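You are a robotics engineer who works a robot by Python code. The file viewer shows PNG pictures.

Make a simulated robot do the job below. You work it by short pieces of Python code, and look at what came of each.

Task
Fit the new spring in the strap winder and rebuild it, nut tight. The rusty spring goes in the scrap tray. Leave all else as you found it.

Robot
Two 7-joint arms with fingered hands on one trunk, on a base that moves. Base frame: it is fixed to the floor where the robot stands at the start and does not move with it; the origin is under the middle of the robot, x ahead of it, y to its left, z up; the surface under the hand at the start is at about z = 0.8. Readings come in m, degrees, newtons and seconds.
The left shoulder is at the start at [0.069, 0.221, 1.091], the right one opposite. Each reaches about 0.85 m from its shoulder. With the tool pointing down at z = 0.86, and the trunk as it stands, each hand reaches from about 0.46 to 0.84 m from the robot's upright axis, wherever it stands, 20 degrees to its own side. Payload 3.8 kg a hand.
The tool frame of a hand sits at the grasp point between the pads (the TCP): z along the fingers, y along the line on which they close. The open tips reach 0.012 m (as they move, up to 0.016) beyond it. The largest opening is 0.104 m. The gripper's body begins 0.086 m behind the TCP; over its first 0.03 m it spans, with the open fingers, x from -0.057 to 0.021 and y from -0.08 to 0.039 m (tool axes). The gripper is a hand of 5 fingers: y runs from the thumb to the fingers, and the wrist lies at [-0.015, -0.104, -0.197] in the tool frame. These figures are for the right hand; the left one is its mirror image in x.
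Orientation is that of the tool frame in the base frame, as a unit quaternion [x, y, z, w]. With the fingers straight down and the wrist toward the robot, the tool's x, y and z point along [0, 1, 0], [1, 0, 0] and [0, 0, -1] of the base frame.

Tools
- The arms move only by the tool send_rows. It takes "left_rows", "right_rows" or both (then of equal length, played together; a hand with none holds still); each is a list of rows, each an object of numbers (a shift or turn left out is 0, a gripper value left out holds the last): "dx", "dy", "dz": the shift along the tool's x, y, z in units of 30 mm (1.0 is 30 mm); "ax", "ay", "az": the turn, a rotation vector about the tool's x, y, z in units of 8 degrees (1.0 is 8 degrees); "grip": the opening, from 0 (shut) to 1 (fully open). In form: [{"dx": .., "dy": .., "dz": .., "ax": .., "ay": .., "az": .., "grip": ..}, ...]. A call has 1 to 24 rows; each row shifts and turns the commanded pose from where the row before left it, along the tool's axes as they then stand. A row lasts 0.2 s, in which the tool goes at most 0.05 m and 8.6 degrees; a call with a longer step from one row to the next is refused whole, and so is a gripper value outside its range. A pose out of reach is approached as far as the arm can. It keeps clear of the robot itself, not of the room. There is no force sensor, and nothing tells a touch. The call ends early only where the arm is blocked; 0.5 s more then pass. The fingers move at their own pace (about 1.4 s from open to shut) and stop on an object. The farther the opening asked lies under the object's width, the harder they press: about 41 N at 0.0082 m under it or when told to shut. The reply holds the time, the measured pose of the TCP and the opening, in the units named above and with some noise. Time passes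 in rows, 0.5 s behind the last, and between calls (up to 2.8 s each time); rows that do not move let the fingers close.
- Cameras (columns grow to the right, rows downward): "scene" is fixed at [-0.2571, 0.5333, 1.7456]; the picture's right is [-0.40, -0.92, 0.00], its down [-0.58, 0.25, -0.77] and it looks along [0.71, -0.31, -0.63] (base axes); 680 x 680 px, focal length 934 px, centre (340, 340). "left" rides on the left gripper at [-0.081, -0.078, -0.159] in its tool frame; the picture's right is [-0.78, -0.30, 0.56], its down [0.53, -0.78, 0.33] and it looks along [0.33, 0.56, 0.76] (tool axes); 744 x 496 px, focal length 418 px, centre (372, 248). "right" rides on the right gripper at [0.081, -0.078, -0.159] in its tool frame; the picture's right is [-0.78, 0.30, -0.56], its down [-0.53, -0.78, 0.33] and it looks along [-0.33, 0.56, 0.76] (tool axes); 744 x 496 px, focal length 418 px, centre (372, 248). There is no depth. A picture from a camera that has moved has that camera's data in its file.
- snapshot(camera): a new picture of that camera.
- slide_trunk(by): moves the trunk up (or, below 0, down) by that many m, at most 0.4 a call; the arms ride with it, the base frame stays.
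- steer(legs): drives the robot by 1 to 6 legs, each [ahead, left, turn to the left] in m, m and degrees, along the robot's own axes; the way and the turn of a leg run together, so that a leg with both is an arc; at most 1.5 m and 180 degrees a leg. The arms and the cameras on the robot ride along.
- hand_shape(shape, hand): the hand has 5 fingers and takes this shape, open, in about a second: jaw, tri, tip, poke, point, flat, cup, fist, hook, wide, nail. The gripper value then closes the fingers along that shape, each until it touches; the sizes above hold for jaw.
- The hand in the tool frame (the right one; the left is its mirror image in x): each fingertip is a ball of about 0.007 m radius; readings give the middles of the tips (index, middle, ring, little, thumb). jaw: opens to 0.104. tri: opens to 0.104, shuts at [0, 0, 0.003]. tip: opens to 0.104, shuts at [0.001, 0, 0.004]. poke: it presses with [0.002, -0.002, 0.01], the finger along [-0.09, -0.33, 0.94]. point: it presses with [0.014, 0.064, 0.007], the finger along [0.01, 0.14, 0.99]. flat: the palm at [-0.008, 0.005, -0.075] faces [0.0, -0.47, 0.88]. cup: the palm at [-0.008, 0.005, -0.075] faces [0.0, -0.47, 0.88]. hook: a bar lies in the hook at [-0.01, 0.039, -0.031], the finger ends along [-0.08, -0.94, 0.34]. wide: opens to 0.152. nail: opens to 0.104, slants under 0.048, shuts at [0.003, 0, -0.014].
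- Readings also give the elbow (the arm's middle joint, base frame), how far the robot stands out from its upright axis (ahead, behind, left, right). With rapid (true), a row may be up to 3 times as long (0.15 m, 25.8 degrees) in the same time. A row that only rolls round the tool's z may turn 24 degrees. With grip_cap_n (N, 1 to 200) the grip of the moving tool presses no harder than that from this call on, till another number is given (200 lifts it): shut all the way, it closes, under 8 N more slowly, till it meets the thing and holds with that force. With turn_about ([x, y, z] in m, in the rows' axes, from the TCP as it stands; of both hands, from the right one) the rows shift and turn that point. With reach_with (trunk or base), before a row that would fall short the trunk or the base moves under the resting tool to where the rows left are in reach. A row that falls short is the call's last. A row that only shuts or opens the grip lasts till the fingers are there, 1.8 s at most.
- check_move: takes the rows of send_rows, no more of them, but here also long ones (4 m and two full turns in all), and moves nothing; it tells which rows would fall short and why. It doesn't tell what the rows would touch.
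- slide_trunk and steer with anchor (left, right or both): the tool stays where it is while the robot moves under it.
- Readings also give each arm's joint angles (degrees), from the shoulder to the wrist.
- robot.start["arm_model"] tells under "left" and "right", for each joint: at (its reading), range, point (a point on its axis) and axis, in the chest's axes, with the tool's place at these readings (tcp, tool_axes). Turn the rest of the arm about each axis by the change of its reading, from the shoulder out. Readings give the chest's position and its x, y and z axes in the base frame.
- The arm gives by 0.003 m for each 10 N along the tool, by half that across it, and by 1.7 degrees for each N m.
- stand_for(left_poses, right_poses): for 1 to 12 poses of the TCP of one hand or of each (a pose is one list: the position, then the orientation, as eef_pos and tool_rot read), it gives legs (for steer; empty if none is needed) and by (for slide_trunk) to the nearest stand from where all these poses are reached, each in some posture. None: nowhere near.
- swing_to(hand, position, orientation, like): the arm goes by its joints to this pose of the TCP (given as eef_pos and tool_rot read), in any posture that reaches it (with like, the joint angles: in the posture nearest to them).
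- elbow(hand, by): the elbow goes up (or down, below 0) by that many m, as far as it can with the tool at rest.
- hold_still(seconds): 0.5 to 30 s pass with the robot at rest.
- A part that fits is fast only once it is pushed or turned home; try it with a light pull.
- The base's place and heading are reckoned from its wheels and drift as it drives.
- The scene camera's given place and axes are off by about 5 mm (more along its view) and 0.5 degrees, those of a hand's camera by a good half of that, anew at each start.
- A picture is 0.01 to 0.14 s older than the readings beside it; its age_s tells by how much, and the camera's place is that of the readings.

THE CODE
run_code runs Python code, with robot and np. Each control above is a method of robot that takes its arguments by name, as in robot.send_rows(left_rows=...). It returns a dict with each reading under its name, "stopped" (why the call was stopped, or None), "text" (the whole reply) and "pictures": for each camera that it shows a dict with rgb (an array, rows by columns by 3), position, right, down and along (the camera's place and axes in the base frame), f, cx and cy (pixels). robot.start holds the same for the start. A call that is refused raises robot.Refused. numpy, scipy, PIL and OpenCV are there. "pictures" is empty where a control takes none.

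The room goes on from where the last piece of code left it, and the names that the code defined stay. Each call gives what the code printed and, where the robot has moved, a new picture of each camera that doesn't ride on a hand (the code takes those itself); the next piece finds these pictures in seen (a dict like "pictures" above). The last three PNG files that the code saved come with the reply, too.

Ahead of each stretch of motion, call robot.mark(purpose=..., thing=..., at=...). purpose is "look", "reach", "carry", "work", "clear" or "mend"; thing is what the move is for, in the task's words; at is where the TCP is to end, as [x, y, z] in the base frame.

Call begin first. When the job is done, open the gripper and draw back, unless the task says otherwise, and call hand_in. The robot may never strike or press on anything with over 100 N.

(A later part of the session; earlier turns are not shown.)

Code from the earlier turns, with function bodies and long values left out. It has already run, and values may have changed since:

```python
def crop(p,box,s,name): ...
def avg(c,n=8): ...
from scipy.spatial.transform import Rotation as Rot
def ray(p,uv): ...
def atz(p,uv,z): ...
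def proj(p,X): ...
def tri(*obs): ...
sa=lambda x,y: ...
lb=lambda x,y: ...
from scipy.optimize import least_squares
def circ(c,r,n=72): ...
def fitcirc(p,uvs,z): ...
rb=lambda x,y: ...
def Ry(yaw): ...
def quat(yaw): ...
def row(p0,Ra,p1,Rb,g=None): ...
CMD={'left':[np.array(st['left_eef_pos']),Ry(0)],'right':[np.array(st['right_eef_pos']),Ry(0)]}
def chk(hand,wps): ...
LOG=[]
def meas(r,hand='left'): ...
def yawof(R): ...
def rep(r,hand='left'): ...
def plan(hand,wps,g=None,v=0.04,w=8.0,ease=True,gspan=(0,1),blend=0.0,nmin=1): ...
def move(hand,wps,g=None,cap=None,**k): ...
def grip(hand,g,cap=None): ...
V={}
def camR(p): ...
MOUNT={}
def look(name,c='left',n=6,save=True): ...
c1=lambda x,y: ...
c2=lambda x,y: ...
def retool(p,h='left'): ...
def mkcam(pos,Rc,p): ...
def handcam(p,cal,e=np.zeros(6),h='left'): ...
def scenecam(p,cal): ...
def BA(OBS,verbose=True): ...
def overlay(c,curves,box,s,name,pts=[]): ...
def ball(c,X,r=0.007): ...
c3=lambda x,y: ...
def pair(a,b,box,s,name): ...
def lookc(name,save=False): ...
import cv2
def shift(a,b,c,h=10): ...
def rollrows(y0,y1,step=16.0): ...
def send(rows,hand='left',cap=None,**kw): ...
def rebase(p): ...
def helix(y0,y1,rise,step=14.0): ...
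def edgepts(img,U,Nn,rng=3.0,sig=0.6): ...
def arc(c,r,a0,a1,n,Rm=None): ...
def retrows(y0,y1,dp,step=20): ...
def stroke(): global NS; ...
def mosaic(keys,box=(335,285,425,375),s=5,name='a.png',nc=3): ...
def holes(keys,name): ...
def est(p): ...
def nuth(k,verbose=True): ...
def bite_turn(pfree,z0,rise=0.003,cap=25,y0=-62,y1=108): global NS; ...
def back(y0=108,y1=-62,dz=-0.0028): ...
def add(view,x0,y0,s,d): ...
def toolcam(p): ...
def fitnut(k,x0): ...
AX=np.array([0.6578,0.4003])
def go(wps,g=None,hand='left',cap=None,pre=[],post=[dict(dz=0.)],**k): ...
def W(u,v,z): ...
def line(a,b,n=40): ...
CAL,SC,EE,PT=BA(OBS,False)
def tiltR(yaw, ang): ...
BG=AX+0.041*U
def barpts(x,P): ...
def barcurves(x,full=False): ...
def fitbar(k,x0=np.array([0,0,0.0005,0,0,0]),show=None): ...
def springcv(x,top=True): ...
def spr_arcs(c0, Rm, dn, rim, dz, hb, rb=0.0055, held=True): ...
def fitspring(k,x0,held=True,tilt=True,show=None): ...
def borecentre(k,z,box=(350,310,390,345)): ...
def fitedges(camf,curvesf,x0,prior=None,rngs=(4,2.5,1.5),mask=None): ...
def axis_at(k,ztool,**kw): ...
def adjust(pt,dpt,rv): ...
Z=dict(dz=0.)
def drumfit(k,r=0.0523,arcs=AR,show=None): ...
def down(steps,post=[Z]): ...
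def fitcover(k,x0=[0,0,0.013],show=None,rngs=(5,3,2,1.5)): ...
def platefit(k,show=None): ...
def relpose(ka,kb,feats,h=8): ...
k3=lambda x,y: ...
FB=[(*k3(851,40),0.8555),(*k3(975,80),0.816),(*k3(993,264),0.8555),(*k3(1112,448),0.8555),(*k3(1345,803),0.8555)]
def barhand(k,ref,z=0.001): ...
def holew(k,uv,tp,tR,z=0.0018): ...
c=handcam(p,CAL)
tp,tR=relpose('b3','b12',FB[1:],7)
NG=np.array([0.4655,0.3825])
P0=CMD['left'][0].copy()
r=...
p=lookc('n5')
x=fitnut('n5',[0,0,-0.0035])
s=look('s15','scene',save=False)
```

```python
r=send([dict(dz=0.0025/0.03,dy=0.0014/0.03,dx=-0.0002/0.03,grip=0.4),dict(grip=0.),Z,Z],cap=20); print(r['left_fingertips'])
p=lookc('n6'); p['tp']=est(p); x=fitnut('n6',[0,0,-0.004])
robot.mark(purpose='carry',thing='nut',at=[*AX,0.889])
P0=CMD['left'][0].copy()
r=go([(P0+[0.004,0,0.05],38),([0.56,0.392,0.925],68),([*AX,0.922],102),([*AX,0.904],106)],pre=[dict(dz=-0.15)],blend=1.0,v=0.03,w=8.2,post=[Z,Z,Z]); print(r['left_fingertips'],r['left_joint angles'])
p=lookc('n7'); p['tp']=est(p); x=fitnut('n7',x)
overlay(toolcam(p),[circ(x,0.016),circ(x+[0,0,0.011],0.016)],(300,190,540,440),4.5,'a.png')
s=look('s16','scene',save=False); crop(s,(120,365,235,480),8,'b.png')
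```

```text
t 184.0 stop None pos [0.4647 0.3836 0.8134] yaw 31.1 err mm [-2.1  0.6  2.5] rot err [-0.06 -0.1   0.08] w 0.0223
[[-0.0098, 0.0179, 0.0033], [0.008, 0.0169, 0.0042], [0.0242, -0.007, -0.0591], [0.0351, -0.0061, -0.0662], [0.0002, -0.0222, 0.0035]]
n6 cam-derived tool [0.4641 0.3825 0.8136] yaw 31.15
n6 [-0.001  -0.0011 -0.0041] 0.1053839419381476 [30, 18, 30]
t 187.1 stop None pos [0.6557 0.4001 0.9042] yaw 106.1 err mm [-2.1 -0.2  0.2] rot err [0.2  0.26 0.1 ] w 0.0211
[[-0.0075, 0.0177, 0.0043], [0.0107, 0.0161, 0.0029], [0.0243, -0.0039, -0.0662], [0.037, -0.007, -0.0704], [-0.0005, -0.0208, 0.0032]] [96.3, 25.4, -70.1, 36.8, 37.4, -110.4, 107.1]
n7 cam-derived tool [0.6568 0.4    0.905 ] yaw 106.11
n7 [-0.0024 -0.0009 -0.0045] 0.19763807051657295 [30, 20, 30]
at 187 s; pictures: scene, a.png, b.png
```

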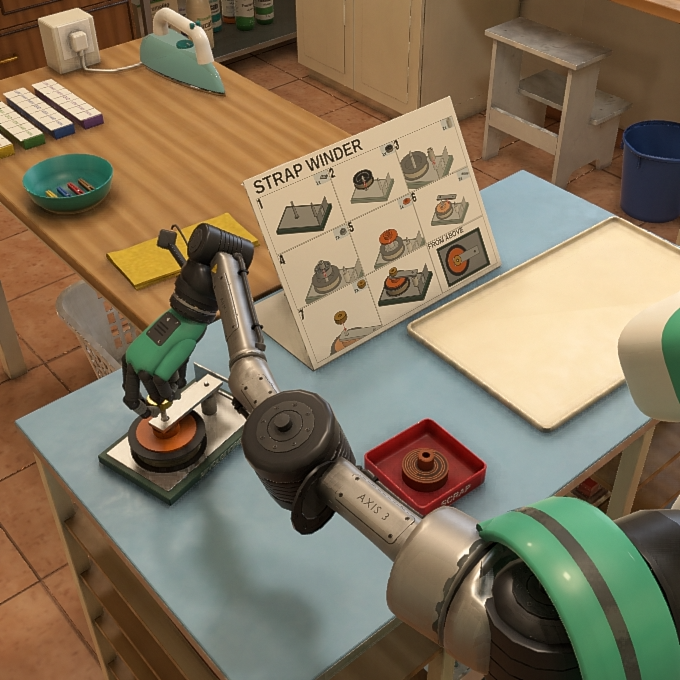

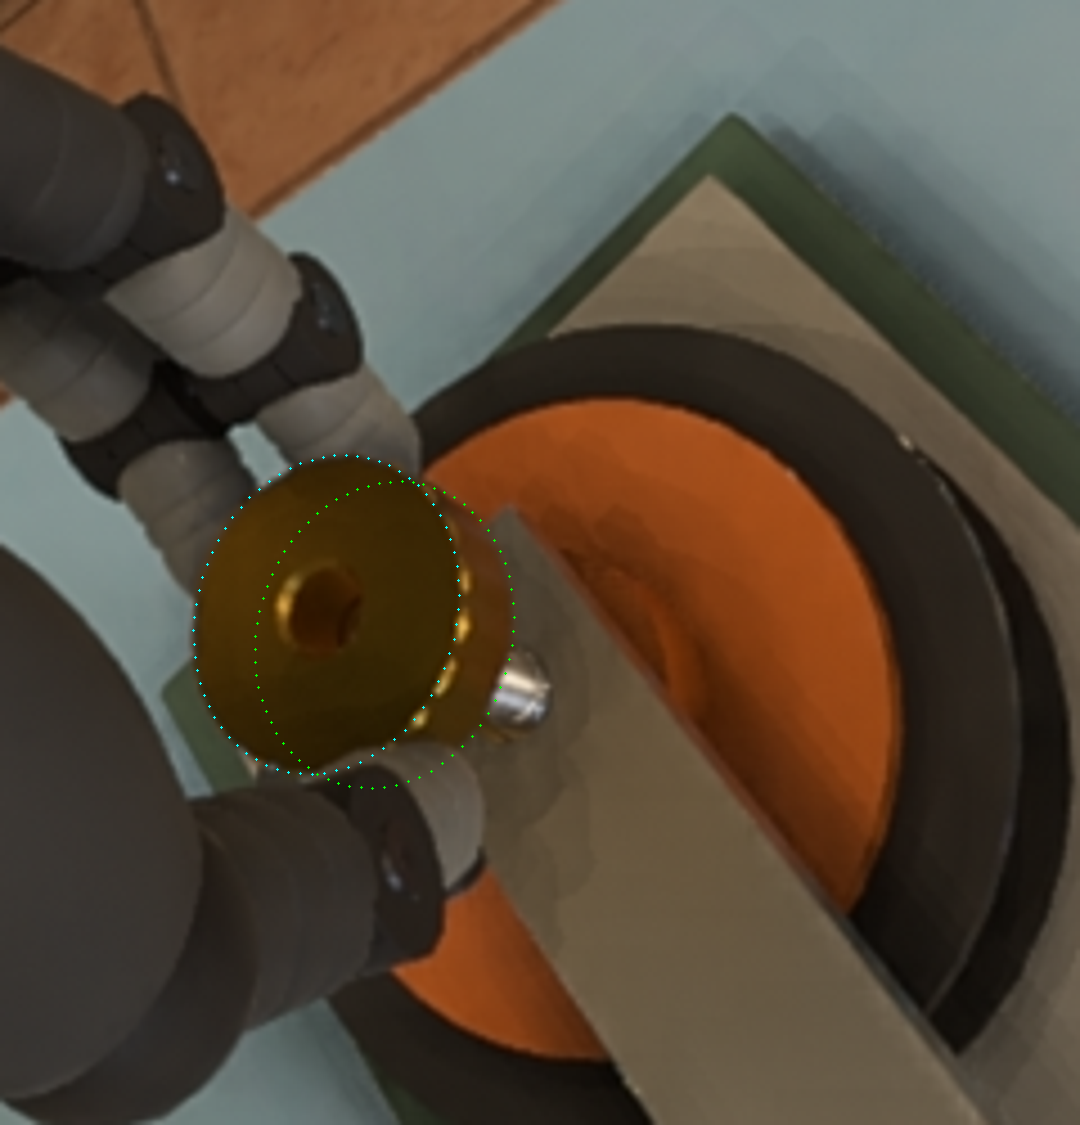

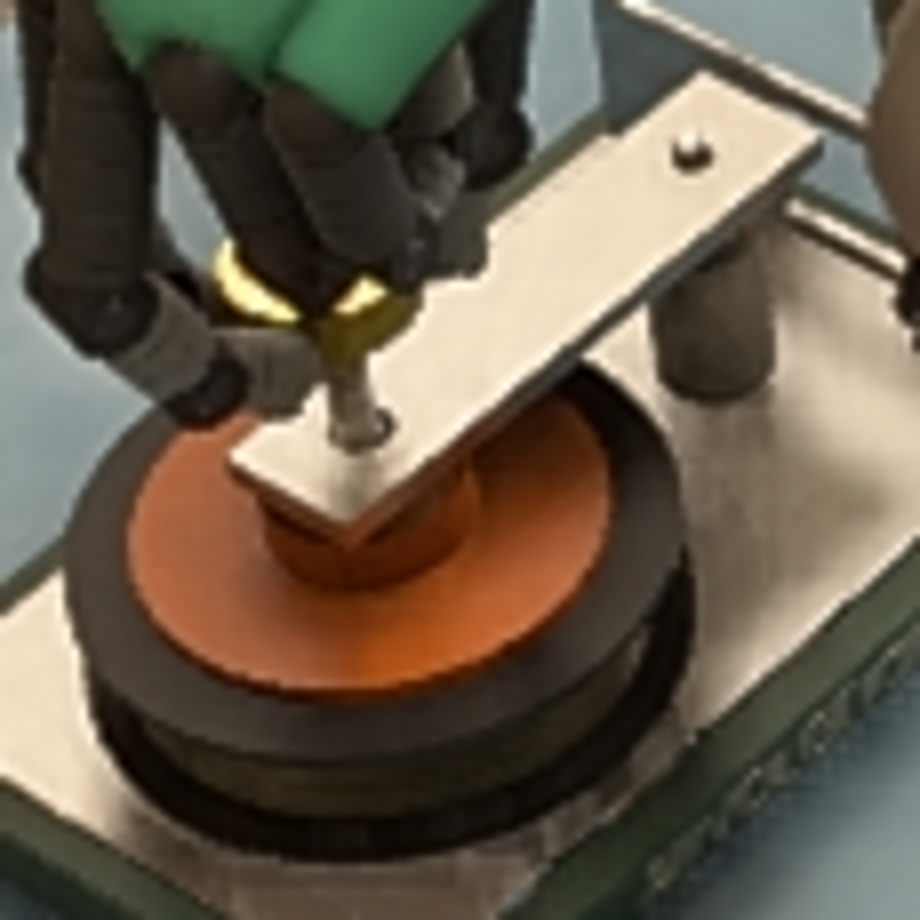

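```python
def pnp(k,obs):
    X=np.array([PT[n] for n in obs]); q=np.array(list(obs.values()))
    f=lambda e:np.r_[((proj(handcam(V[k],CAL,e),X)-q)/0.3).ravel(),e[:3]/0.0007,e[3:]/0.0015]
    s=least_squares(f,np.zeros(6),x_scale=0.001); print(k,'corr',(s.x[:3]*1000).round(2),np.degrees(s.x[3:]).round(2),(s.fun[:-6]*0.3).round(1))
    return V[k]['tp']+s.x[:3],Rot.from_rotvec(s.x[3:]).as_matrix()@V[k]['tR']
kn=lambda x,y:(300+x/4.5,190+y/4.5)
tp7,tR7=pnp('n7',dict(bNL=kn(733,113),plNL=kn(709,175),bNR=kn(161,692)))
print('axis in tool by model',tR7.T@(np.r_[AX,0.884]-tp7)*1000)
def coverT(k):
    p=V[k]; Tc=toolcam(p); Rm=p['tR'].T@Ry(yawof(p['tR'])); x0=p['tR'].T@(np.r_[AX,0.8495]-est(p))
    cv=lambda x:[arc(x[:3],0.0403,115,160,30,Rm),arc(x[:3]+Rm[:,2]*0.004,0.0403,200,245,30,Rm),arc(x[:3],0.0403,275,295,15,Rm),arc(x[:3]+Rm[:,2]*0.0045,0.0523,120,165,30,Rm)]
    x,e,n=fitedges(lambda x:Tc,cv,x0,prior=lambda x:(x-x0)/0.001,rngs=(4,2,1.5)); return x,Rm[:,2],e
def fitnut2(k,x0,show=None):
    Tc=toolcam(V[k])
    def cv(x):
        Rm=Rot.from_rotvec([x[3],x[4],0]).as_matrix()
        return [arc(x[:3],0.016,-60,40,30,Rm),arc(x[:3],0.016,60,130,20,Rm),arc(x[:3],0.016,140,230,30,Rm),arc(x[:3]+Rm[:,2]*0.011,0.016,165,240,30,Rm)]
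    x,e,n=fitedges(lambda x:Tc,cv,list(x0)+[0,0],prior=lambda x:x[3:]/0.03,rngs=(3,2,1.5))
    if show: overlay(Tc,cv(x),(330,280,430,380),9,show)
    return x,e
for k,x0 in [('e8',[0,-0.001,-0.004]),('e9',[-0.002,0,-0.003]),('e10',[0,-0.001,-0.004]),('t10c',[-0.001,0,-0.004]),('n7',[-0.0024,-0.0009,-0.0045])]:
    xc,d,e=coverT(k); xn,e2=fitnut2(k,x0,show='a.png'); ax_=xc+d*(xn[2]-xc[2])/d[2]
    print(k,'axis',(ax_*1000).round(2),'nut',(xn[:3]*1000).round(2),'tilt',np.degrees(xn[3:]).round(1),'nut-axis',((xn[:3]-ax_)*1000).round(2),'height',round(0.8495+xc[2]-xn[2],4),round(e,2),round(e2,2))
for k in ['n1','n4','n5','n6']:
    xn,e2=fitnut2(k,[-0.001,0,-0.004] if k!='n5' else [-0.0004,0.0014,-0.0012]); print(k,(xn[:3]*1000).round(2),np.degrees(xn[3:]).round(1),round(e2,2))
```

```text
n7 corr [-0.18  0.8   0.05] [ 0.02  0.01 -0.02] [-0.3  0.1  0.3  0.  -0.  -0.2]
axis in tool by model [-1.5538 -1.0603 20.6561]
e8 axis [ 1.8   0.07 -1.84] nut [ 1.83 -0.01 -1.84] tilt [ 0.  -0.1] nut-axis [ 0.03 -0.07  0.  ] height 0.89 0.12 0.12
e9 axis [-0.74 -0.27 -1.56] nut [-1.84 -0.4  -1.56] tilt [0.1 2.6] nut-axis [-1.1  -0.13 -0.  ] height 0.8924 0.13 0.1
e10 axis [ 1.99 -0.59 -3.91] nut [ 0.58 -0.19 -3.91] tilt [1.  1.9] nut-axis [-1.41  0.4  -0.  ] height 0.8945 0.15 0.11
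t10c axis [ 2.55 -0.93 -3.12] nut [-0.7   0.06 -3.12] tilt [0.5 1.8] nut-axis [-3.25  1.    0.  ] height 0.9007 0.16 0.13
n7 axis [ 0.03 -0.31 -3.24] nut [-1.79 -0.11 -3.24] tilt [0.7 1.8] nut-axis [-1.82  0.2  -0.  ] height 0.9079 0.15 0.11
n1 [-1.41  0.29 -4.14] [0.4 0.9] 0.08
n4 [-1.69 -0.71 -4.26] [-0.7 -0.9] 0.13
n5 [-0.55  1.1  -1.54] [-0.7 -0.7] 0.09
n6 [-1.01 -1.13 -4.2 ] [-0.1 -0.2] 0.11
at 187 s; pictures: a.png
```

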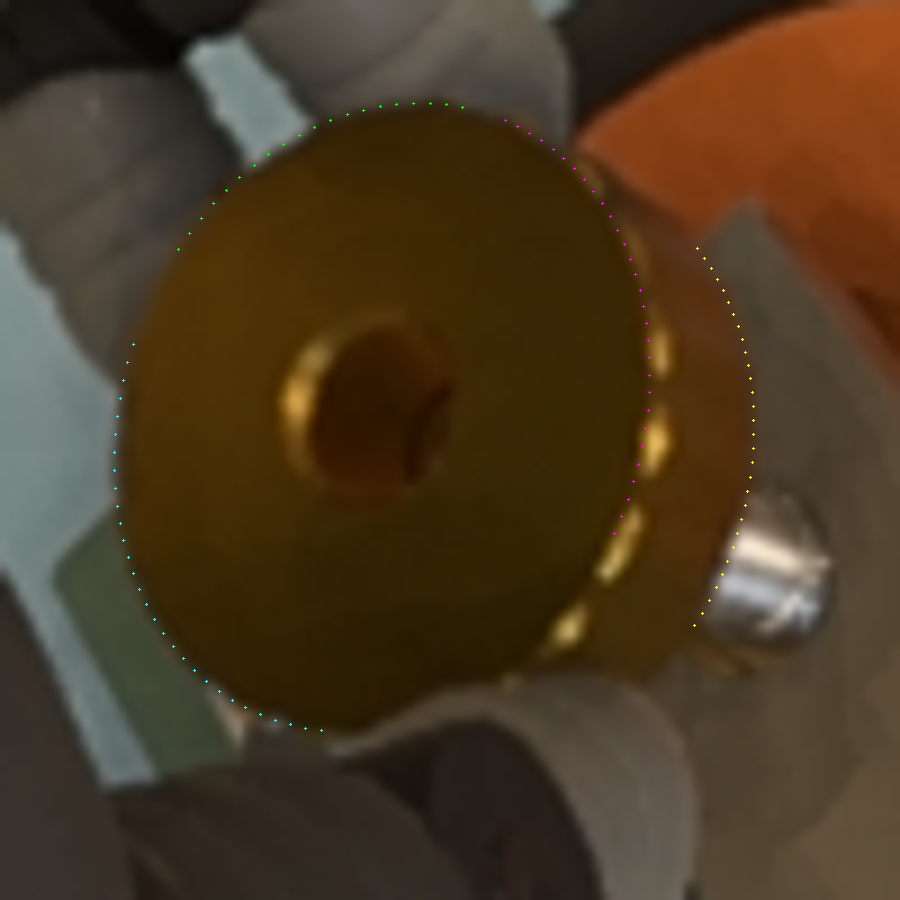

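```python
for k in ['v9','v12','e4','e5','e6','e8']:
    V[k]['tp']=est(V[k]); c=handcam(V[k],CAL); pr=proj(c,np.array([PT[n] for n in ['bNL','plNL']]))
    ua=np.float32([kn(733,113),kn(709,175)])-0.5; g=lambda p:cv2.cvtColor(p['rgb'],cv2.COLOR_RGB2GRAY)
    q,ok,er=cv2.calcOpticalFlowPyrLK(g(V['n7']),g(V[k]),ua.reshape(-1,1,2),(np.float32(pr)-0.5).reshape(-1,1,2).copy(),winSize=(15,15),maxLevel=0,flags=cv2.OPTFLOW_USE_INITIAL_FLOW); q=q.reshape(-1,2)+0.5
    tp,tR=pnp(k,dict(bNL=q[0],plNL=q[1]))
    xc,d,e=coverT(k); xn,e2=fitnut2(k,xc+d*(-0.040)); print('   nut world',tp+tR@xn[:3],'cover',tp+tR@xc,np.degrees(xn[3:]).round(1),round(e2,2))
xn,e2=fitnut2('n7',[-0.0018,0,-0.0035]); xc,d,e=coverT('n7'); print('n7 nut',tp7+tR7@xn[:3],'cover',tp7+tR7@xc)
c=mkcam(tp7+tR7@(MOUNT['left'][0]+CAL[:3]),tR7@Rot.from_rotvec(CAL[3:]).as_matrix()@MOUNT['left'][1],V['n7'])
overlay(c,[circ([*AX,0.8685],0.004,40),circ([*AX,0.874],0.004,40),circ([*AX,0.8685],0.0055,40)],(395,320,435,365),18,'a.png')
```

```text
v9 corr [0.6  0.64 0.21] [ 0.02 -0.01 -0.01] [-0.2 -0.2  0.2  0.1]
   nut world [0.6603 0.3994 0.8914] cover [0.6577 0.4001 0.8492] [-6. -1.] 0.39
v12 corr [-0.36  0.77  0.52] [0.03 0.01 0.02] [-0.3  0.1  0.2 -0.2]
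   nut world [0.6599 0.3996 0.8898] cover [0.6579 0.4002 0.8489] [-2.8 -1.6] 0.18
e4 corr [ 0.12 -0.3  -0.27] [-0.01  0.   -0.  ] [-0.2  0.1  0.2 -0.1]
   nut world [0.658  0.3999 0.8879] cover [0.6575 0.4    0.8491] [0.2 0.2] 0.11
e5 corr [0.39 0.94 0.4 ] [ 0.03 -0.01  0.  ] [-0.2 -0.2  0.2  0. ]
   nut world [0.6578 0.4004 0.8882] cover [0.6578 0.4002 0.8493] [0.3 0.2] 0.14
e6 corr [1.2  1.04 0.13] [ 0.02 -0.02 -0.02] [-0.1 -0.   0.2 -0.1]
   nut world [0.6583 0.4002 0.8879] cover [0.6581 0.4003 0.8484] [-0.  -0.1] 0.12
e8 corr [-0.19 -0.08 -0.06] [-0.    0.01  0.01] [-0.3  0.1  0.2 -0.1]
   nut world [0.6574 0.3999 0.8898] cover [0.6574 0.4    0.8493] [ 0.  -0.1] 0.12
n7 nut [0.6578 0.4012 0.9079] cover [0.6561 0.4006 0.8495]
at 187 s; pictures: a.png
```

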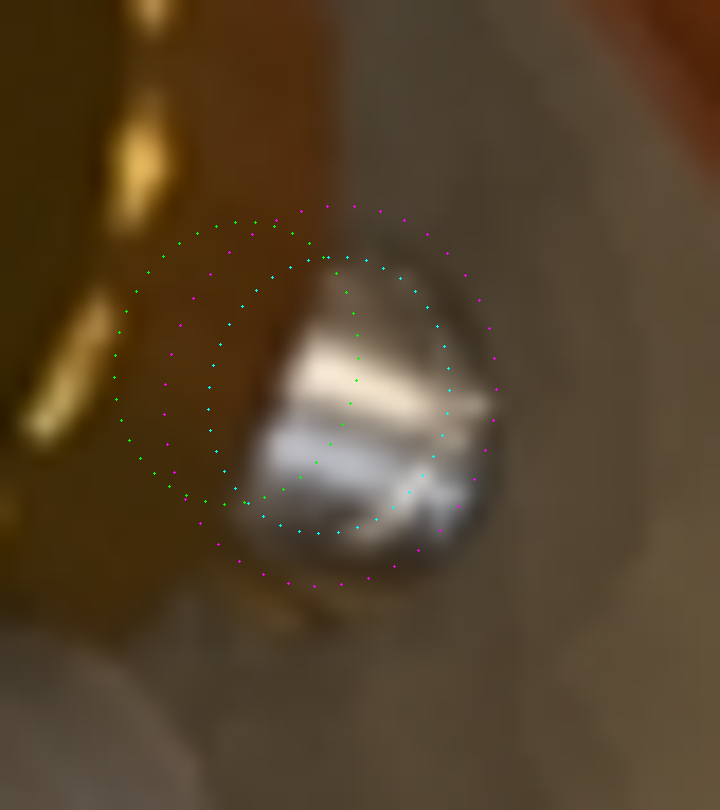

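```python
robot.mark(purpose='work',thing='nut',at=[*AX,0.886])
dw=tR7.T@np.array([0.0003,-0.0009,-0.002])
r1=adjust(xn[:3]+[0.0003,-0.0001,0.01],dw,[-0.5,-1.6,0])
Rn=CMD['left'][1]@Rot.from_rotvec([-0.5,-1.6,0],degrees=True).as_matrix()
rows=[r1]
for s_ in [0.002,0.003,0.004,0.004,0.0025,0.0015]:
    d=Rn.T@np.array([0,0,-s_])/0.03; rows.append(dict(dx=float(d[0]),dy=float(d[1]),dz=float(d[2])))
r=send(rows+[Z,Z]); print(r['left_fingertips'])
p=lookc('n8'); p['tp']=est(p)
def loc108(k):
    c=handcam(V[k],CAL); pr=proj(c,np.array([PT[n] for n in ['bNL','plNL']]))
    ua=np.float32([kn(733,113),kn(709,175)])-0.5; g=lambda p:cv2.cvtColor(p['rgb'],cv2.COLOR_RGB2GRAY)
    q,ok,er=cv2.calcOpticalFlowPyrLK(g(V['n7']),g(V[k]),ua.reshape(-1,1,2),(np.float32(pr)-0.5).reshape(-1,1,2).copy(),winSize=(15,15),maxLevel=0,flags=cv2.OPTFLOW_USE_INITIAL_FLOW); q=q.reshape(-1,2)+0.5
    return pnp(k,dict(bNL=q[0],plNL=q[1]))
tp,tR=loc108('n8'); xn,e2=fitnut2('n8',[-0.0018,0,-0.0035],show='b.png'); print('nut',xn[:3]*1000,np.degrees(xn[3:]),'world',tp+tR@xn[:3],'axis dir',tR@Rot.from_rotvec([xn[3],xn[4],0]).as_matrix()[:,2])
mosaic(['e8','n8'],box=(325,275,435,385),s=6)
```

```text
t 189.0 stop None pos [0.6549 0.4007 0.8861] yaw 106.1 err mm [-3.   1.4  1.1] rot err [-0.   -0.21  0.1 ] w 0.021
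[[-0.0075, 0.0177, 0.0043], [0.0084, 0.0175, 0.0042], [0.0243, -0.0039, -0.0662], [0.037, -0.007, -0.0704], [-0.0005, -0.0208, 0.0032]]
n8 cam-derived tool [0.6558 0.3993 0.886 ] yaw 106.13
n8 corr [0.69 0.87 0.28] [ 0.02 -0.01 -0.01] [-0.2 -0.1  0.2 -0.1]
nut [-1.3983 -0.7556 -3.6933] [0.1362 1.0382] world [0.6575 0.4005 0.8901] axis dir [ 0.0069  0.0049 -1.    ]
at 189 s; pictures: scene, b.png, a.png
```

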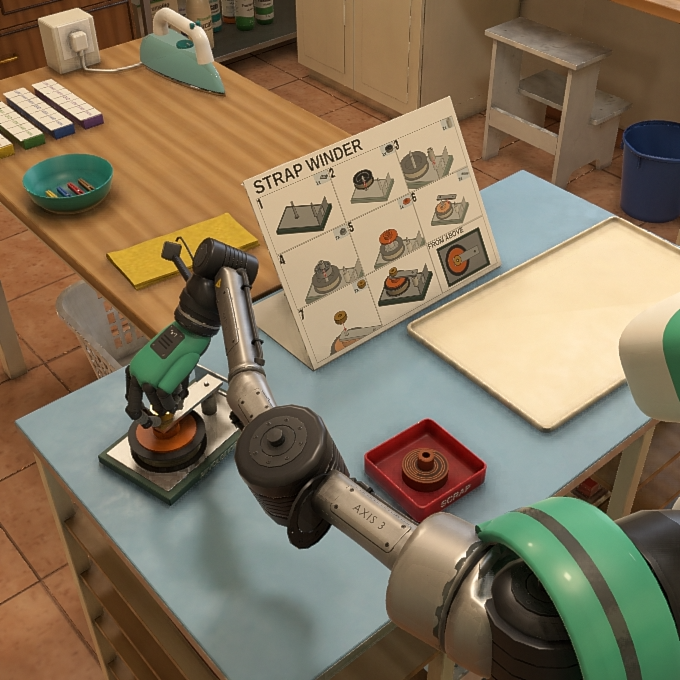

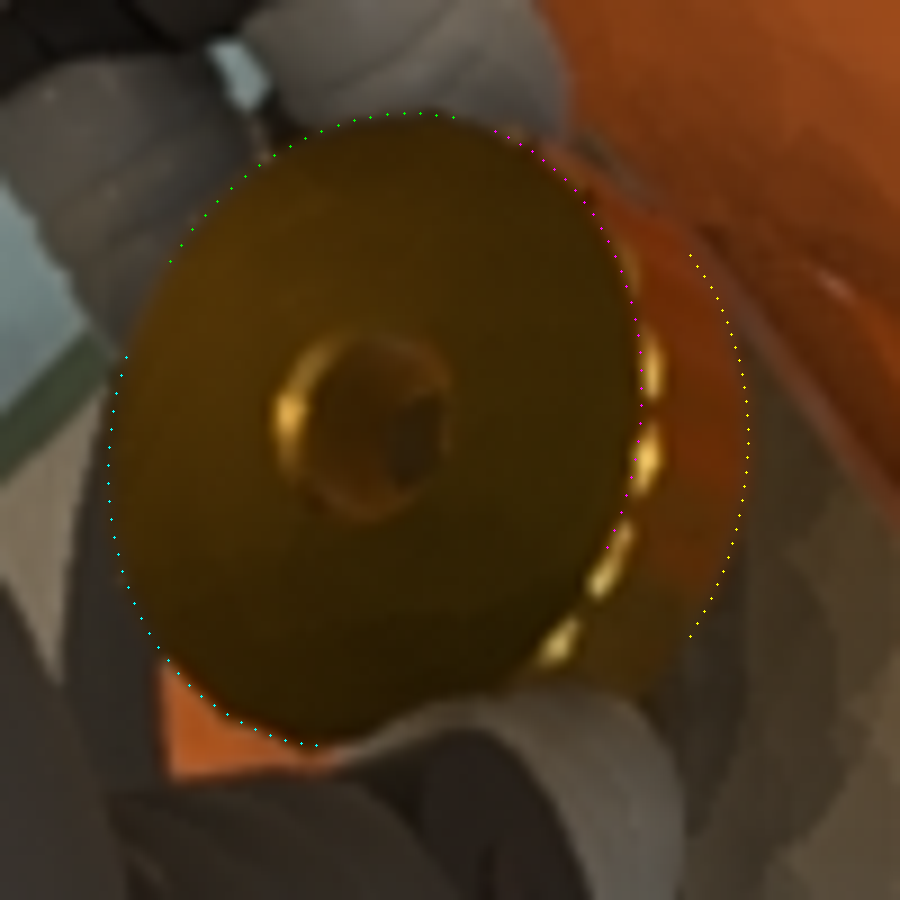

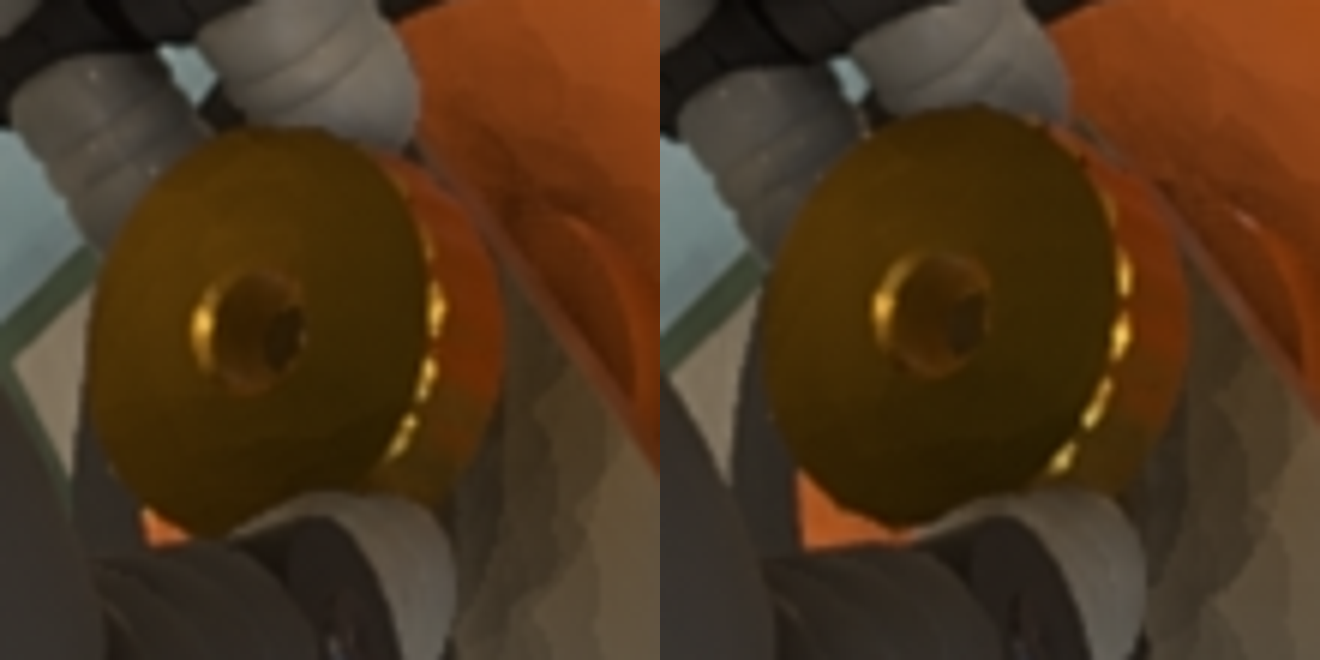

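```python
def turn_about_vertical(pt,dyaw,dz,step=8.3):
    p0,R0_=CMD['left']; C=p0+R0_@pt
    n=int(np.ceil(abs(dyaw)/step+0.5)); wt=np.ones(n); wt[0]=0.5; s=np.cumsum(wt)/wt.sum()
    rows=[];p,R=p0,R0_
    for u in s:
        Q=Rot.from_euler('z',dyaw*u,degrees=True).as_matrix(); Rn=Q@R0_; q=C+Q@(p0-C)+[0,0,dz*min(1,0.4+0.6*u)]
        rows.append(row(p,R,q,Rn)); p,R=q,Rn
    return rows
r=send(turn_about_vertical(np.array([-0.0013,-0.0007,0]),-166,-0.002)+[Z]); print(r['left_fingertips'],r['left_joint angles'])
p=lookc('m1'); p['tp']=est(p)
g=lambda p:cv2.cvtColor(p['rgb'],cv2.COLOR_RGB2GRAY)
def loc62(k):
    ua=np.float32([(280+562/3.5,140+20/3.5),(280+547/3.5,140+82/3.5)])-0.5
    c=handcam(V[k],CAL); pr=proj(c,np.array([PT[n] for n in ['bFR','plFR']]))
    q,ok,er=cv2.calcOpticalFlowPyrLK(g(V['v10']),g(V[k]),ua.reshape(-1,1,2),(np.float32(pr)-0.5).reshape(-1,1,2).copy(),winSize=(15,15),maxLevel=0,flags=cv2.OPTFLOW_USE_INITIAL_FLOW); q=q.reshape(-1,2)+0.5
    return pnp(k,dict(bFR=q[0],plFR=q[1]))
def nut62(k,x0=[0,0,-0.004],show=None):
    tp,tR=loc62(k); xn,e2=fitnut2(k,x0,show); print(k,'nut',(xn[:3]*1000).round(2),np.degrees(xn[3:]).round(1),'world',tp+tR@xn[:3],round(e2,2)); return tp+tR@xn[:3]
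nut62('m1',[-0.0013,-0.0007,-0.004],'b.png')
mosaic(['v13','m1'],box=(325,275,435,385),s=6)
```

```text
t 194.0 stop None pos [0.6611 0.3993 0.8837] yaw -60.0 err mm [0.2 0.3 0.7] rot err [ 0.05 -0.27  0.02] w 0.0218
[[-0.008, 0.0177, 0.0048], [0.0086, 0.0151, 0.0025], [0.0243, -0.0039, -0.0662], [0.037, -0.007, -0.0704], [-0.0009, -0.0214, 0.0033]] [96.5, 33.5, -60.9, 14.5, 100.8, -86.9, -80.5]
m1 cam-derived tool [0.6608 0.4004 0.8847] yaw -60.00
m1 corr [ 0.53 -0.2   0.4 ] [-0.01 -0.01  0.01] [ 0.2  0.1 -0.2 -0.1]
m1 nut [-2.54 -2.04 -4.98] [-0.1  1.4] world [0.6584 0.4003 0.8896] 0.16
at 194 s; pictures: scene, b.png, a.png
```

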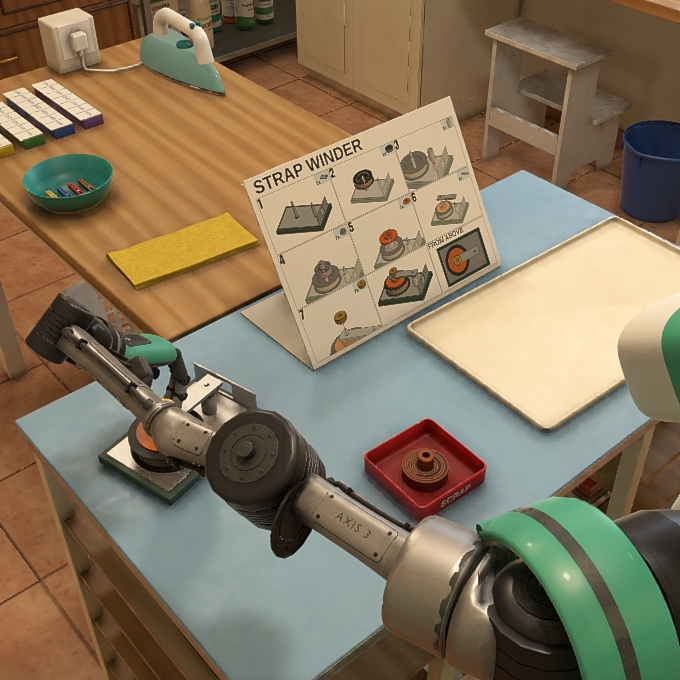

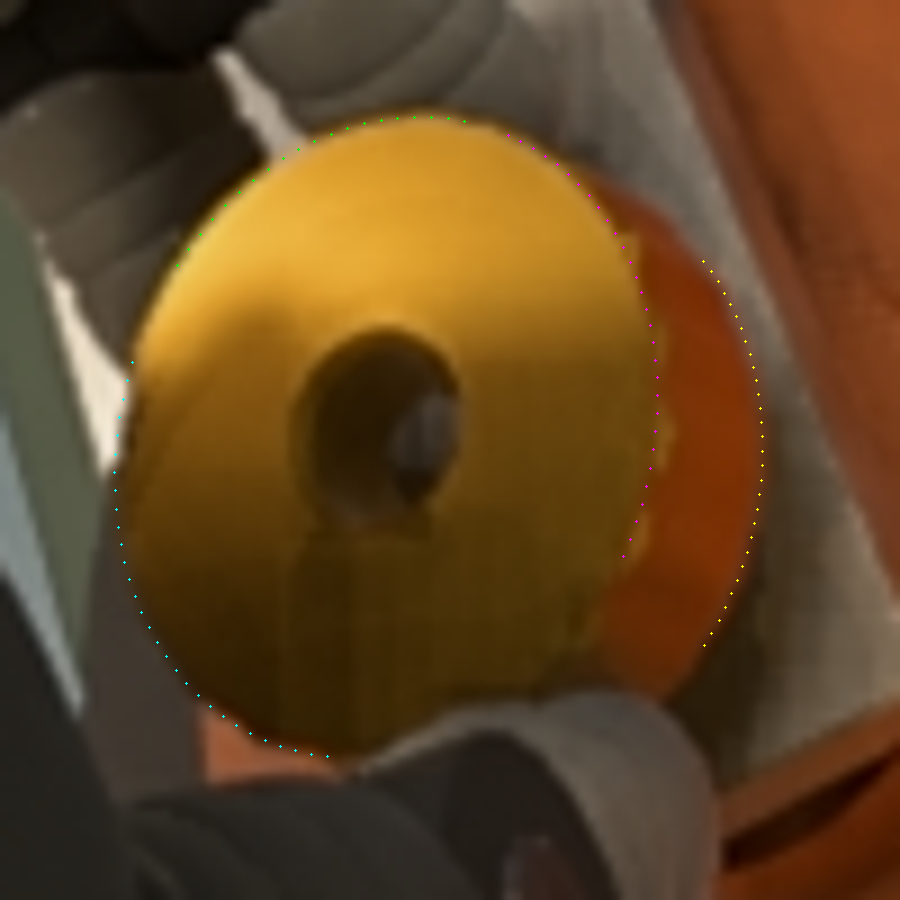

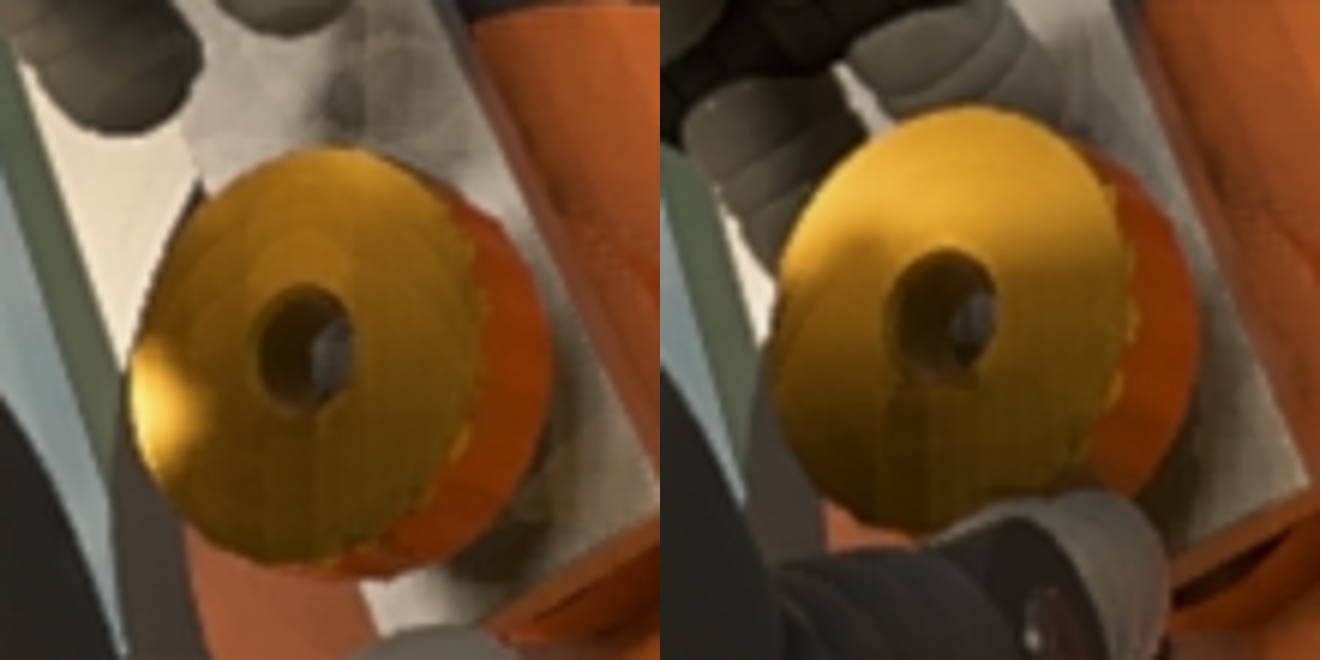

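```python
for k in ['v4','v8','v11','a3','a4','a5','v13']:
    V[k]['tp']=est(V[k]) if 'tp_raw' in V[k] else V[k]['tp']
    tp,tR=loc62(k); x0=tR.T@(np.array([0.6578,0.4002,0.8855+0.0006*['v4','v8','v11','a3','a4','a5','x','v13'].index(k)])-tp); nut62(k,x0)
AXC=np.array([0.6585,0.4003]); YA,YB=106,-58
def reset_back(ztop,y0):
    """open, turn back counter-clockwise, ending upright over the axis"""
    p,R=CMD['left']; tgt=np.array([*AXC,ztop-0.0042])
    rows=[dict(grip=0.45)]
    r0=row(p,R,tgt,Ry(y0+6)); rows+=[r0]+rollrows(y0+6,YA,20)+[Z]
    return send(rows)
def cw(k,ztop,y1=YB,cap=25,feed=0.001):
    pf=lookc('g%d'%k); e=est(pf)-CMD['left'][0]
    d=CMD['left'][1].T@np.array([0,0,-np.clip(e[2]*0.7,-0.003,0.003)])/0.03
    r=send([dict(dz=float(d[2]),grip=0.36),dict(grip=0.)]+helix(YA,y1,-feed*(YA-y1)/164,17)+[Z],cap=cap)
    CMD['left'][0][2]+=np.clip(e[2]*0.7,-0.003,0.003)
    print(r['left_fingertips']); p=lookc('m%d'%k); p['tp']=est(p); return p
zt=0.8896; M=1
for i in range(2):
    reset_back(zt,yawof(CMD['left'][1])); M+=1
    cw(M,zt); w=nut62('m%d'%M); zt-=0.00057
mosaic(['m1','m2','m3'],box=(335,285,425,375),s=5)
```

```text
v4 corr [ 0.19  0.75 -0.45] [ 0.03 -0.    0.01] [ 0.1  0.1 -0.1  0. ]
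v4 corr [ 0.19  0.75 -0.45] [ 0.03 -0.    0.01] [ 0.1  0.1 -0.1  0. ]
v4 nut [-0.16  0.79  0.5 ] [0.2 0.8] world [0.6584 0.4008 0.8852] 0.22
v8 corr [-0.02 -0.25  0.08] [-0. -0. -0.] [ 0.1  0.2 -0.1 -0.3]
v8 corr [-0.02 -0.25  0.08] [-0. -0. -0.] [ 0.1  0.2 -0.1 -0.3]
v8 nut [-0.17  1.31  0.37] [0.3 0.6] world [0.6585 0.4004 0.8856] 0.2
v11 corr [-0.11  0.47 -0.4 ] [ 0.02  0.   -0.  ] [-0.  -0.   0.1  0.1]
v11 corr [-0.11  0.47 -0.4 ] [ 0.02  0.   -0.  ] [-0.  -0.   0.1  0.1]
v11 nut [-1.06  0.86 -0.2 ] [0.7 0.4] world [0.6582 0.4004 0.8868] 0.15
a3 corr [-0.    0.37 -0.33] [ 0.02  0.   -0.  ] [ 0.1  0.2 -0.1 -0.2]
a3 corr [-0.    0.37 -0.33] [ 0.02  0.   -0.  ] [ 0.1  0.2 -0.1 -0.2]
a3 nut [-1.17  1.25  0.66] [0.7 0.7] world [0.6581 0.4009 0.8876] 0.15
a4 corr [-0.5   0.18 -0.4 ] [ 0.02  0.01 -0.02] [ 0.1  0.  -0.  -0. ]
a4 corr [-0.5   0.18 -0.4 ] [ 0.02  0.01 -0.02] [ 0.1  0.  -0.  -0. ]
a4 nut [-0.52  0.76  0.68] [1.2 0.8] world [0.6579 0.4008 0.8882] 0.11
a5 corr [ 0.43 -0.2   0.4 ] [-0.02 -0.01  0.01] [ 0.  -0.1 -0.1  0. ]
a5 corr [ 0.43 -0.2   0.4 ] [-0.02 -0.01  0.01] [ 0.  -0.1 -0.1  0. ]
a5 nut [-0.65 -0.69  1.48] [-0.7  0.5] world [0.6581 0.4008 0.8884] 0.17
v13 corr [-0.09 -0.61  0.4 ] [-0.03  0.   -0.01] [ 0.  -0.1 -0.  -0. ]
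v13 corr [-0.09 -0.61  0.4 ] [-0.03  0.   -0.01] [ 0.  -0.1 -0.  -0. ]
v13 nut [ 0.37 -2.11  1.81] [0.1 1.4] world [0.6584 0.401  0.8896] 0.15
t 197.8 stop None pos [0.6587 0.4015 0.884 ] yaw 106.3 err mm [ 0.2  1.2 -1.4] rot err [-0.11 -0.02  0.33] w 0.0467
g2 cam-derived tool [0.6585 0.4    0.8847] yaw 106.28
t 202.0 stop None pos [0.6577 0.3986 0.8846] yaw -57.8 err mm [-0.8 -1.7 -0.5] rot err [-0.22 -0.06  0.16] w 0.0209
[[-0.0102, 0.0163, 0.0038], [0.0089, 0.0185, 0.003], [0.0252, -0.0038, -0.0647], [0.0367, -0.0063, -0.0709], [0.0, -0.0198, 0.0019]]
m2 cam-derived tool [0.658  0.3989 0.884 ] yaw -57.84
m2 corr [ 1.37  1.31 -0.23] [ 0.03 -0.02  0.05] [-0.1  0.2 -0.1 -0. ]
m2 nut [ 1.05 -0.2  -4.94] [-0.2  0.2] world [0.66   0.4008 0.889 ] 0.16
t 205.8 stop None pos [0.6571 0.3999 0.8863] yaw 106.3 err mm [-1.4 -0.4  1.5] rot err [-0.1  -0.13  0.33] w 0.0478
g3 cam-derived tool [0.6579 0.4003 0.8858] yaw 106.31
t 209.8 stop None pos [0.6577 0.401  0.8852] yaw -57.7 err mm [-0.8  0.7  2.2] rot err [-0.19 -0.17  0.27] w 0.0233
[[-0.0097, 0.0174, 0.0038], [0.009, 0.0179, 0.0028], [0.0252, -0.0053, -0.0659], [0.0366, -0.0064, -0.0698], [-0.0009, -0.0196, 0.0015]]
m3 cam-derived tool [0.6566 0.4006 0.8839] yaw -57.72
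m3 corr [ 1.05  0.84 -0.17] [ 0.03 -0.02  0.04] [-0.   0.4 -0.1 -0.3]
m3 nut [ 0.08  0.5  -4.99] [-0.5  0.3] world [0.6585 0.4013 0.8894] 0.13
at 210 s; pictures: scene, a.png
```

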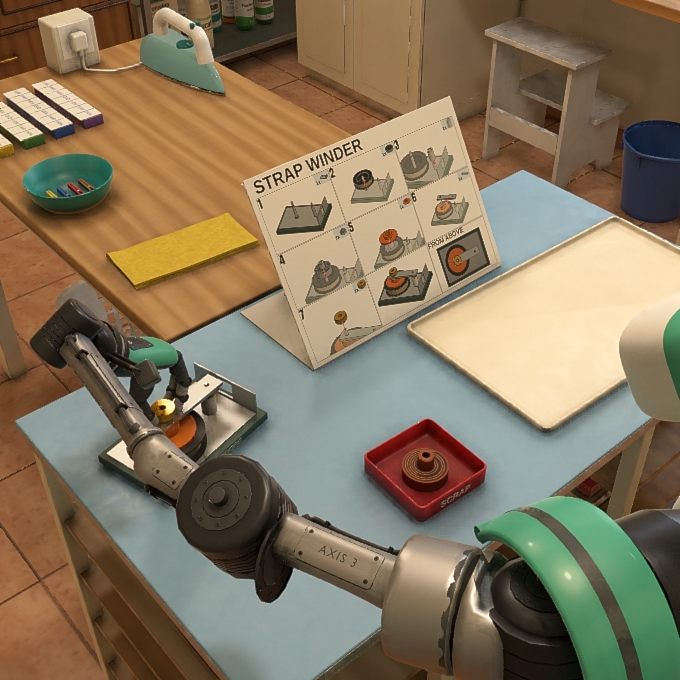

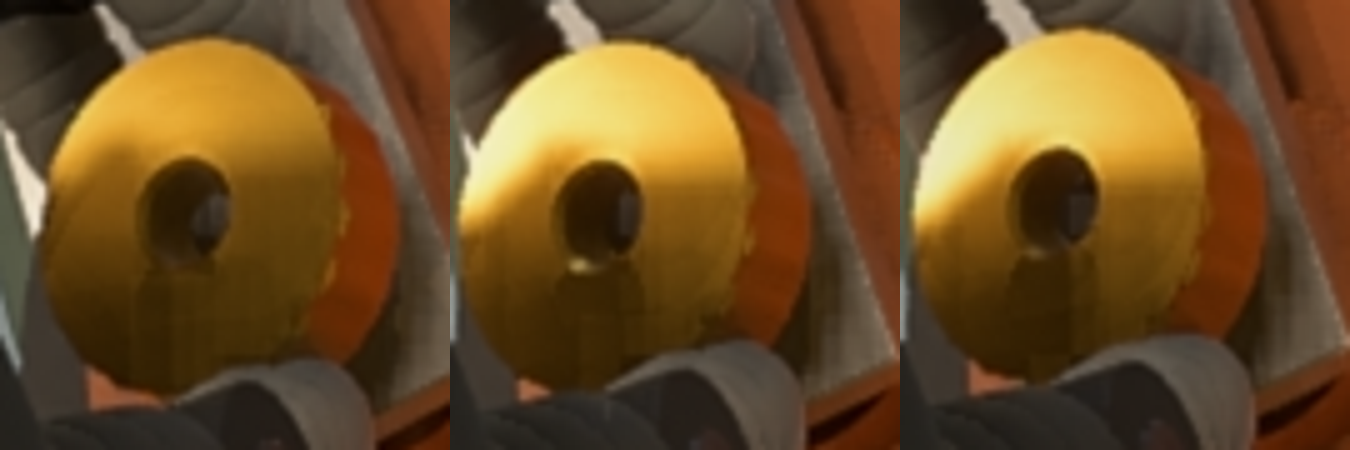

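```python
for k in ['g2','g3']:
    V[k]['tp']=est(V[k]); tp,tR=loc108(k); x0=tR.T@(np.array([0.6578,0.4002,0.8897])-tp)
    xn,e2=fitnut2(k,x0); print(k,'nut',(xn[:3]*1000).round(2),np.degrees(xn[3:]).round(1),'world',tp+tR@xn[:3],round(e2,2))
for k in ['f8','f9']:
    V[k]['tp']=est(V[k]); tp,tR=loc62(k); nut62(k,tR.T@(np.array([0.6582,0.4006,0.890])-tp))
mosaic(['e8','n8','g2','g3','f8','f9'],box=(330,280,430,380),s=4.6)
for r in LOG[-7:]: print(r['t'],r['left_eef_pos'],r['left_fingertips'][0],r['left_fingertips'][1],r['left_fingertips'][4])
```

```text
g2 corr [0.09 0.67 0.27] [ 0.02 -0.    0.01] [-0.2  0.2  0.2 -0.3]
g2 nut [ 1.68 -0.59 -4.77] [-0.8 -0.5] world [0.6572 0.4004 0.8894] 0.11
g3 corr [-0.21  1.21  0.75] [0.04 0.   0.02] [-0.4 -0.   0.3 -0.1]
g3 nut [-0.16 -1.44 -3.41] [-1.2 -0.4] world [0.6578 0.4    0.8902] 0.13
f8 corr [0.45 0.22 0.07] [ 0.   -0.01  0.02] [-0.1  0.   0.   0. ]
f8 corr [0.45 0.22 0.07] [ 0.   -0.01  0.02] [-0.1  0.   0.   0. ]
f8 nut [-0.69  0.5  -3.8 ] [ 0.7 -0.2] world [0.6583 0.4006 0.8902] 0.15
f9 corr [0.27 0.13 0.04] [ 0.   -0.01  0.01] [ 0.1  0.1 -0.1 -0. ]
f9 corr [0.27 0.13 0.04] [ 0.   -0.01  0.01] [ 0.1  0.1 -0.1 -0. ]
f9 nut [ 0.32  0.46 -1.49] [0.8 0.5] world [0.6591 0.4008 0.8904] 0.14
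187.1 [0.6557, 0.4001, 0.9042] [-0.0075, 0.0177, 0.0043] [0.0107, 0.0161, 0.0029] [-0.0005, -0.0208, 0.0032]
189.0 [0.6549, 0.4007, 0.8861] [-0.0075, 0.0177, 0.0043] [0.0084, 0.0175, 0.0042] [-0.0005, -0.0208, 0.0032]
194.0 [0.6611, 0.3993, 0.8837] [-0.008, 0.0177, 0.0048] [0.0086, 0.0151, 0.0025] [-0.0009, -0.0214, 0.0033]
197.8 [0.6587, 0.4015, 0.884] [-0.01, 0.0298, 0.0041] [0.0093, 0.0305, 0.0039] [0.0004, -0.0316, 0.0029]
202.0 [0.6577, 0.3986, 0.8846] [-0.0102, 0.0163, 0.0038] [0.0089, 0.0185, 0.003] [0.0, -0.0198, 0.0019]
205.8 [0.6571, 0.3999, 0.8863] [-0.009, 0.0306, 0.0038] [0.0088, 0.0297, 0.0034] [0.0003, -0.0313, 0.0028]
209.8 [0.6577, 0.401, 0.8852] [-0.0097, 0.0174, 0.0038] [0.009, 0.0179, 0.0028] [-0.0009, -0.0196, 0.0015]
at 210 s; pictures: a.png
```

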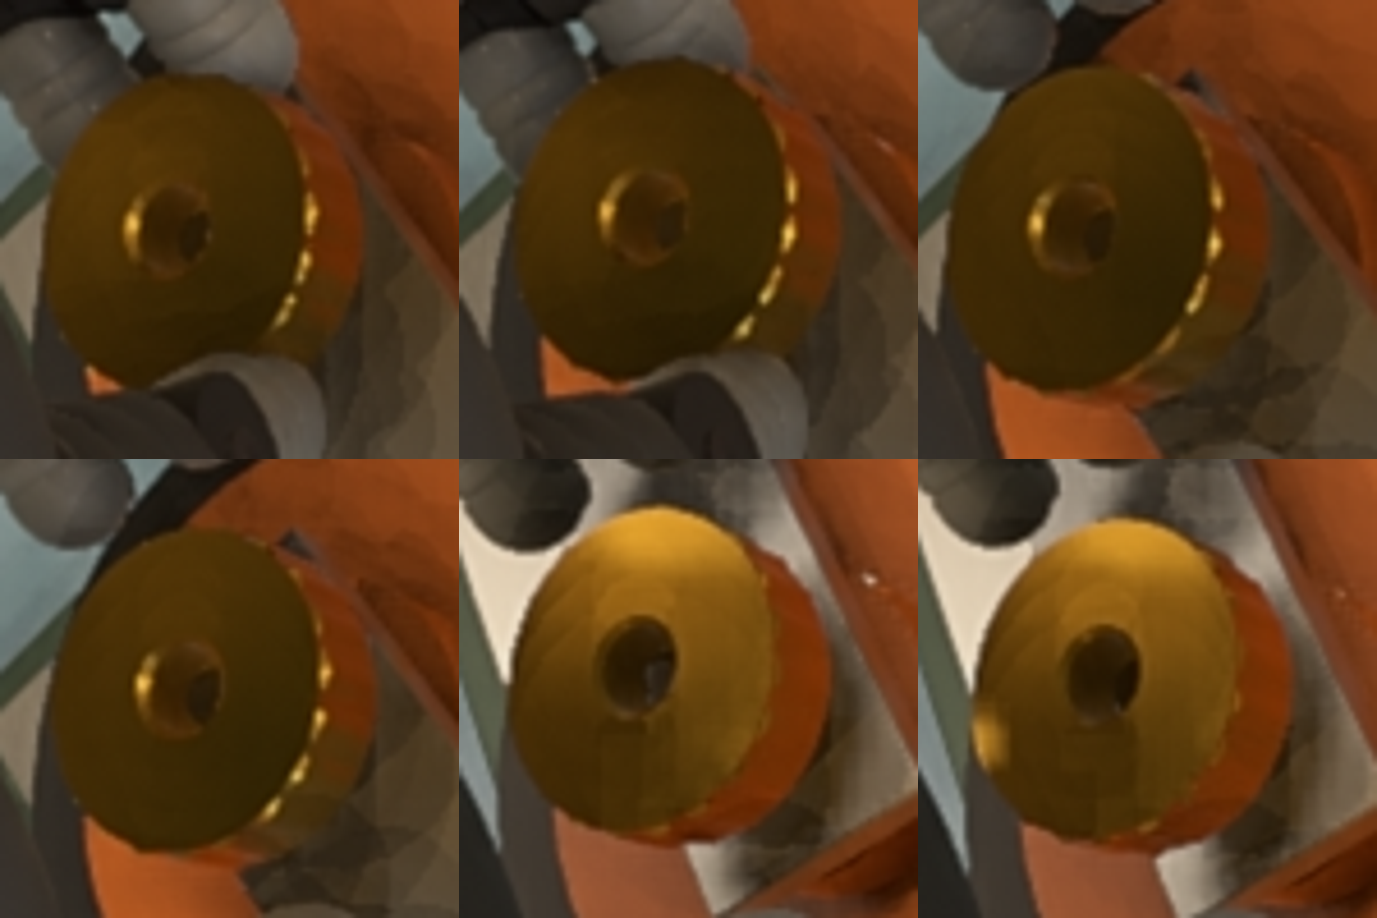

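```python
robot.mark(purpose='mend',thing='nut',at=[*AX,0.884])
YA=104
reset_back(0.8900,yawof(CMD['left'][1]))
def nut108(k,zt):
    V[k]['tp']=est(V[k]); tp,tR=loc108(k); x0=tR.T@(np.array([0.6578,0.4002,zt])-tp)
    xn,e2=fitnut2(k,x0); w=tp+tR@xn[:3]; ax_=tR.T@(np.array([0.6577,0.4001,w[2]])-tp)
    print(k,'nut',(xn[:3]*1000).round(2),np.degrees(xn[3:]).round(1),'world',w,'axis in tool',(ax_*1000).round(2),round(e2,2)); return xn,w,ax_
lookc('g4'); xn,w,ax_=nut108('g4',0.8897)
d=(ax_-np.array([-0.0005,-0.0005,-0.0042])).clip(-0.003,0.003)/0.03
r=send([dict(dx=float(d[0]),dy=float(d[1]),dz=float(d[2]),grip=0.38),dict(grip=0.),Z,Z,dict(dz=0.05),Z,Z],cap=20); print(r['left_fingertips'])
lookc('h4'); xn,w,ax_=nut108('h4',0.8897)
mosaic(['g3','g4','h4'],box=(330,280,430,380),s=4.6)
```

```text
t 213.6 stop None pos [0.6598 0.4011 0.8871] yaw 104.4 err mm [1.3 0.8 1.3] rot err [ 0.13 -0.1   0.36] w 0.0468
g4 cam-derived tool [0.6596 0.3996 0.8873] yaw 104.37
g4 corr [-0.75  0.14  0.27] [0.01 0.01 0.02] [-0.3  0.2  0.2 -0.2]
g4 nut [ 0.8  -0.85 -3.16] [-1.9 -0.8] world [0.6584 0.3994 0.8906] axis in tool [ 1.32 -0.03 -3.16] 0.19
t 216.3 stop None pos [0.6555 0.4026 0.8845] yaw 104.3 err mm [-1.1  2.3  1.2] rot err [0.34 0.04 0.25] w 0.0221
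[[-0.0095, 0.0158, 0.0034], [0.0094, 0.0139, 0.0035], [0.0247, -0.0061, -0.0638], [0.0362, -0.0064, -0.0686], [0.0013, -0.0226, 0.0033]]
h4 cam-derived tool [0.6548 0.402  0.8851] yaw 104.23
h4 corr [-0.31 -0.06  0.02] [0.   0.01 0.01] [-0.3  0.   0.3 -0. ]
h4 nut [-1.88 -2.43 -3.95] [ 0.2 -0.4] world [0.6573 0.4003 0.8888] axis in tool [-2.22 -2.76 -3.95] 0.12
at 216 s; pictures: scene, a.png
```

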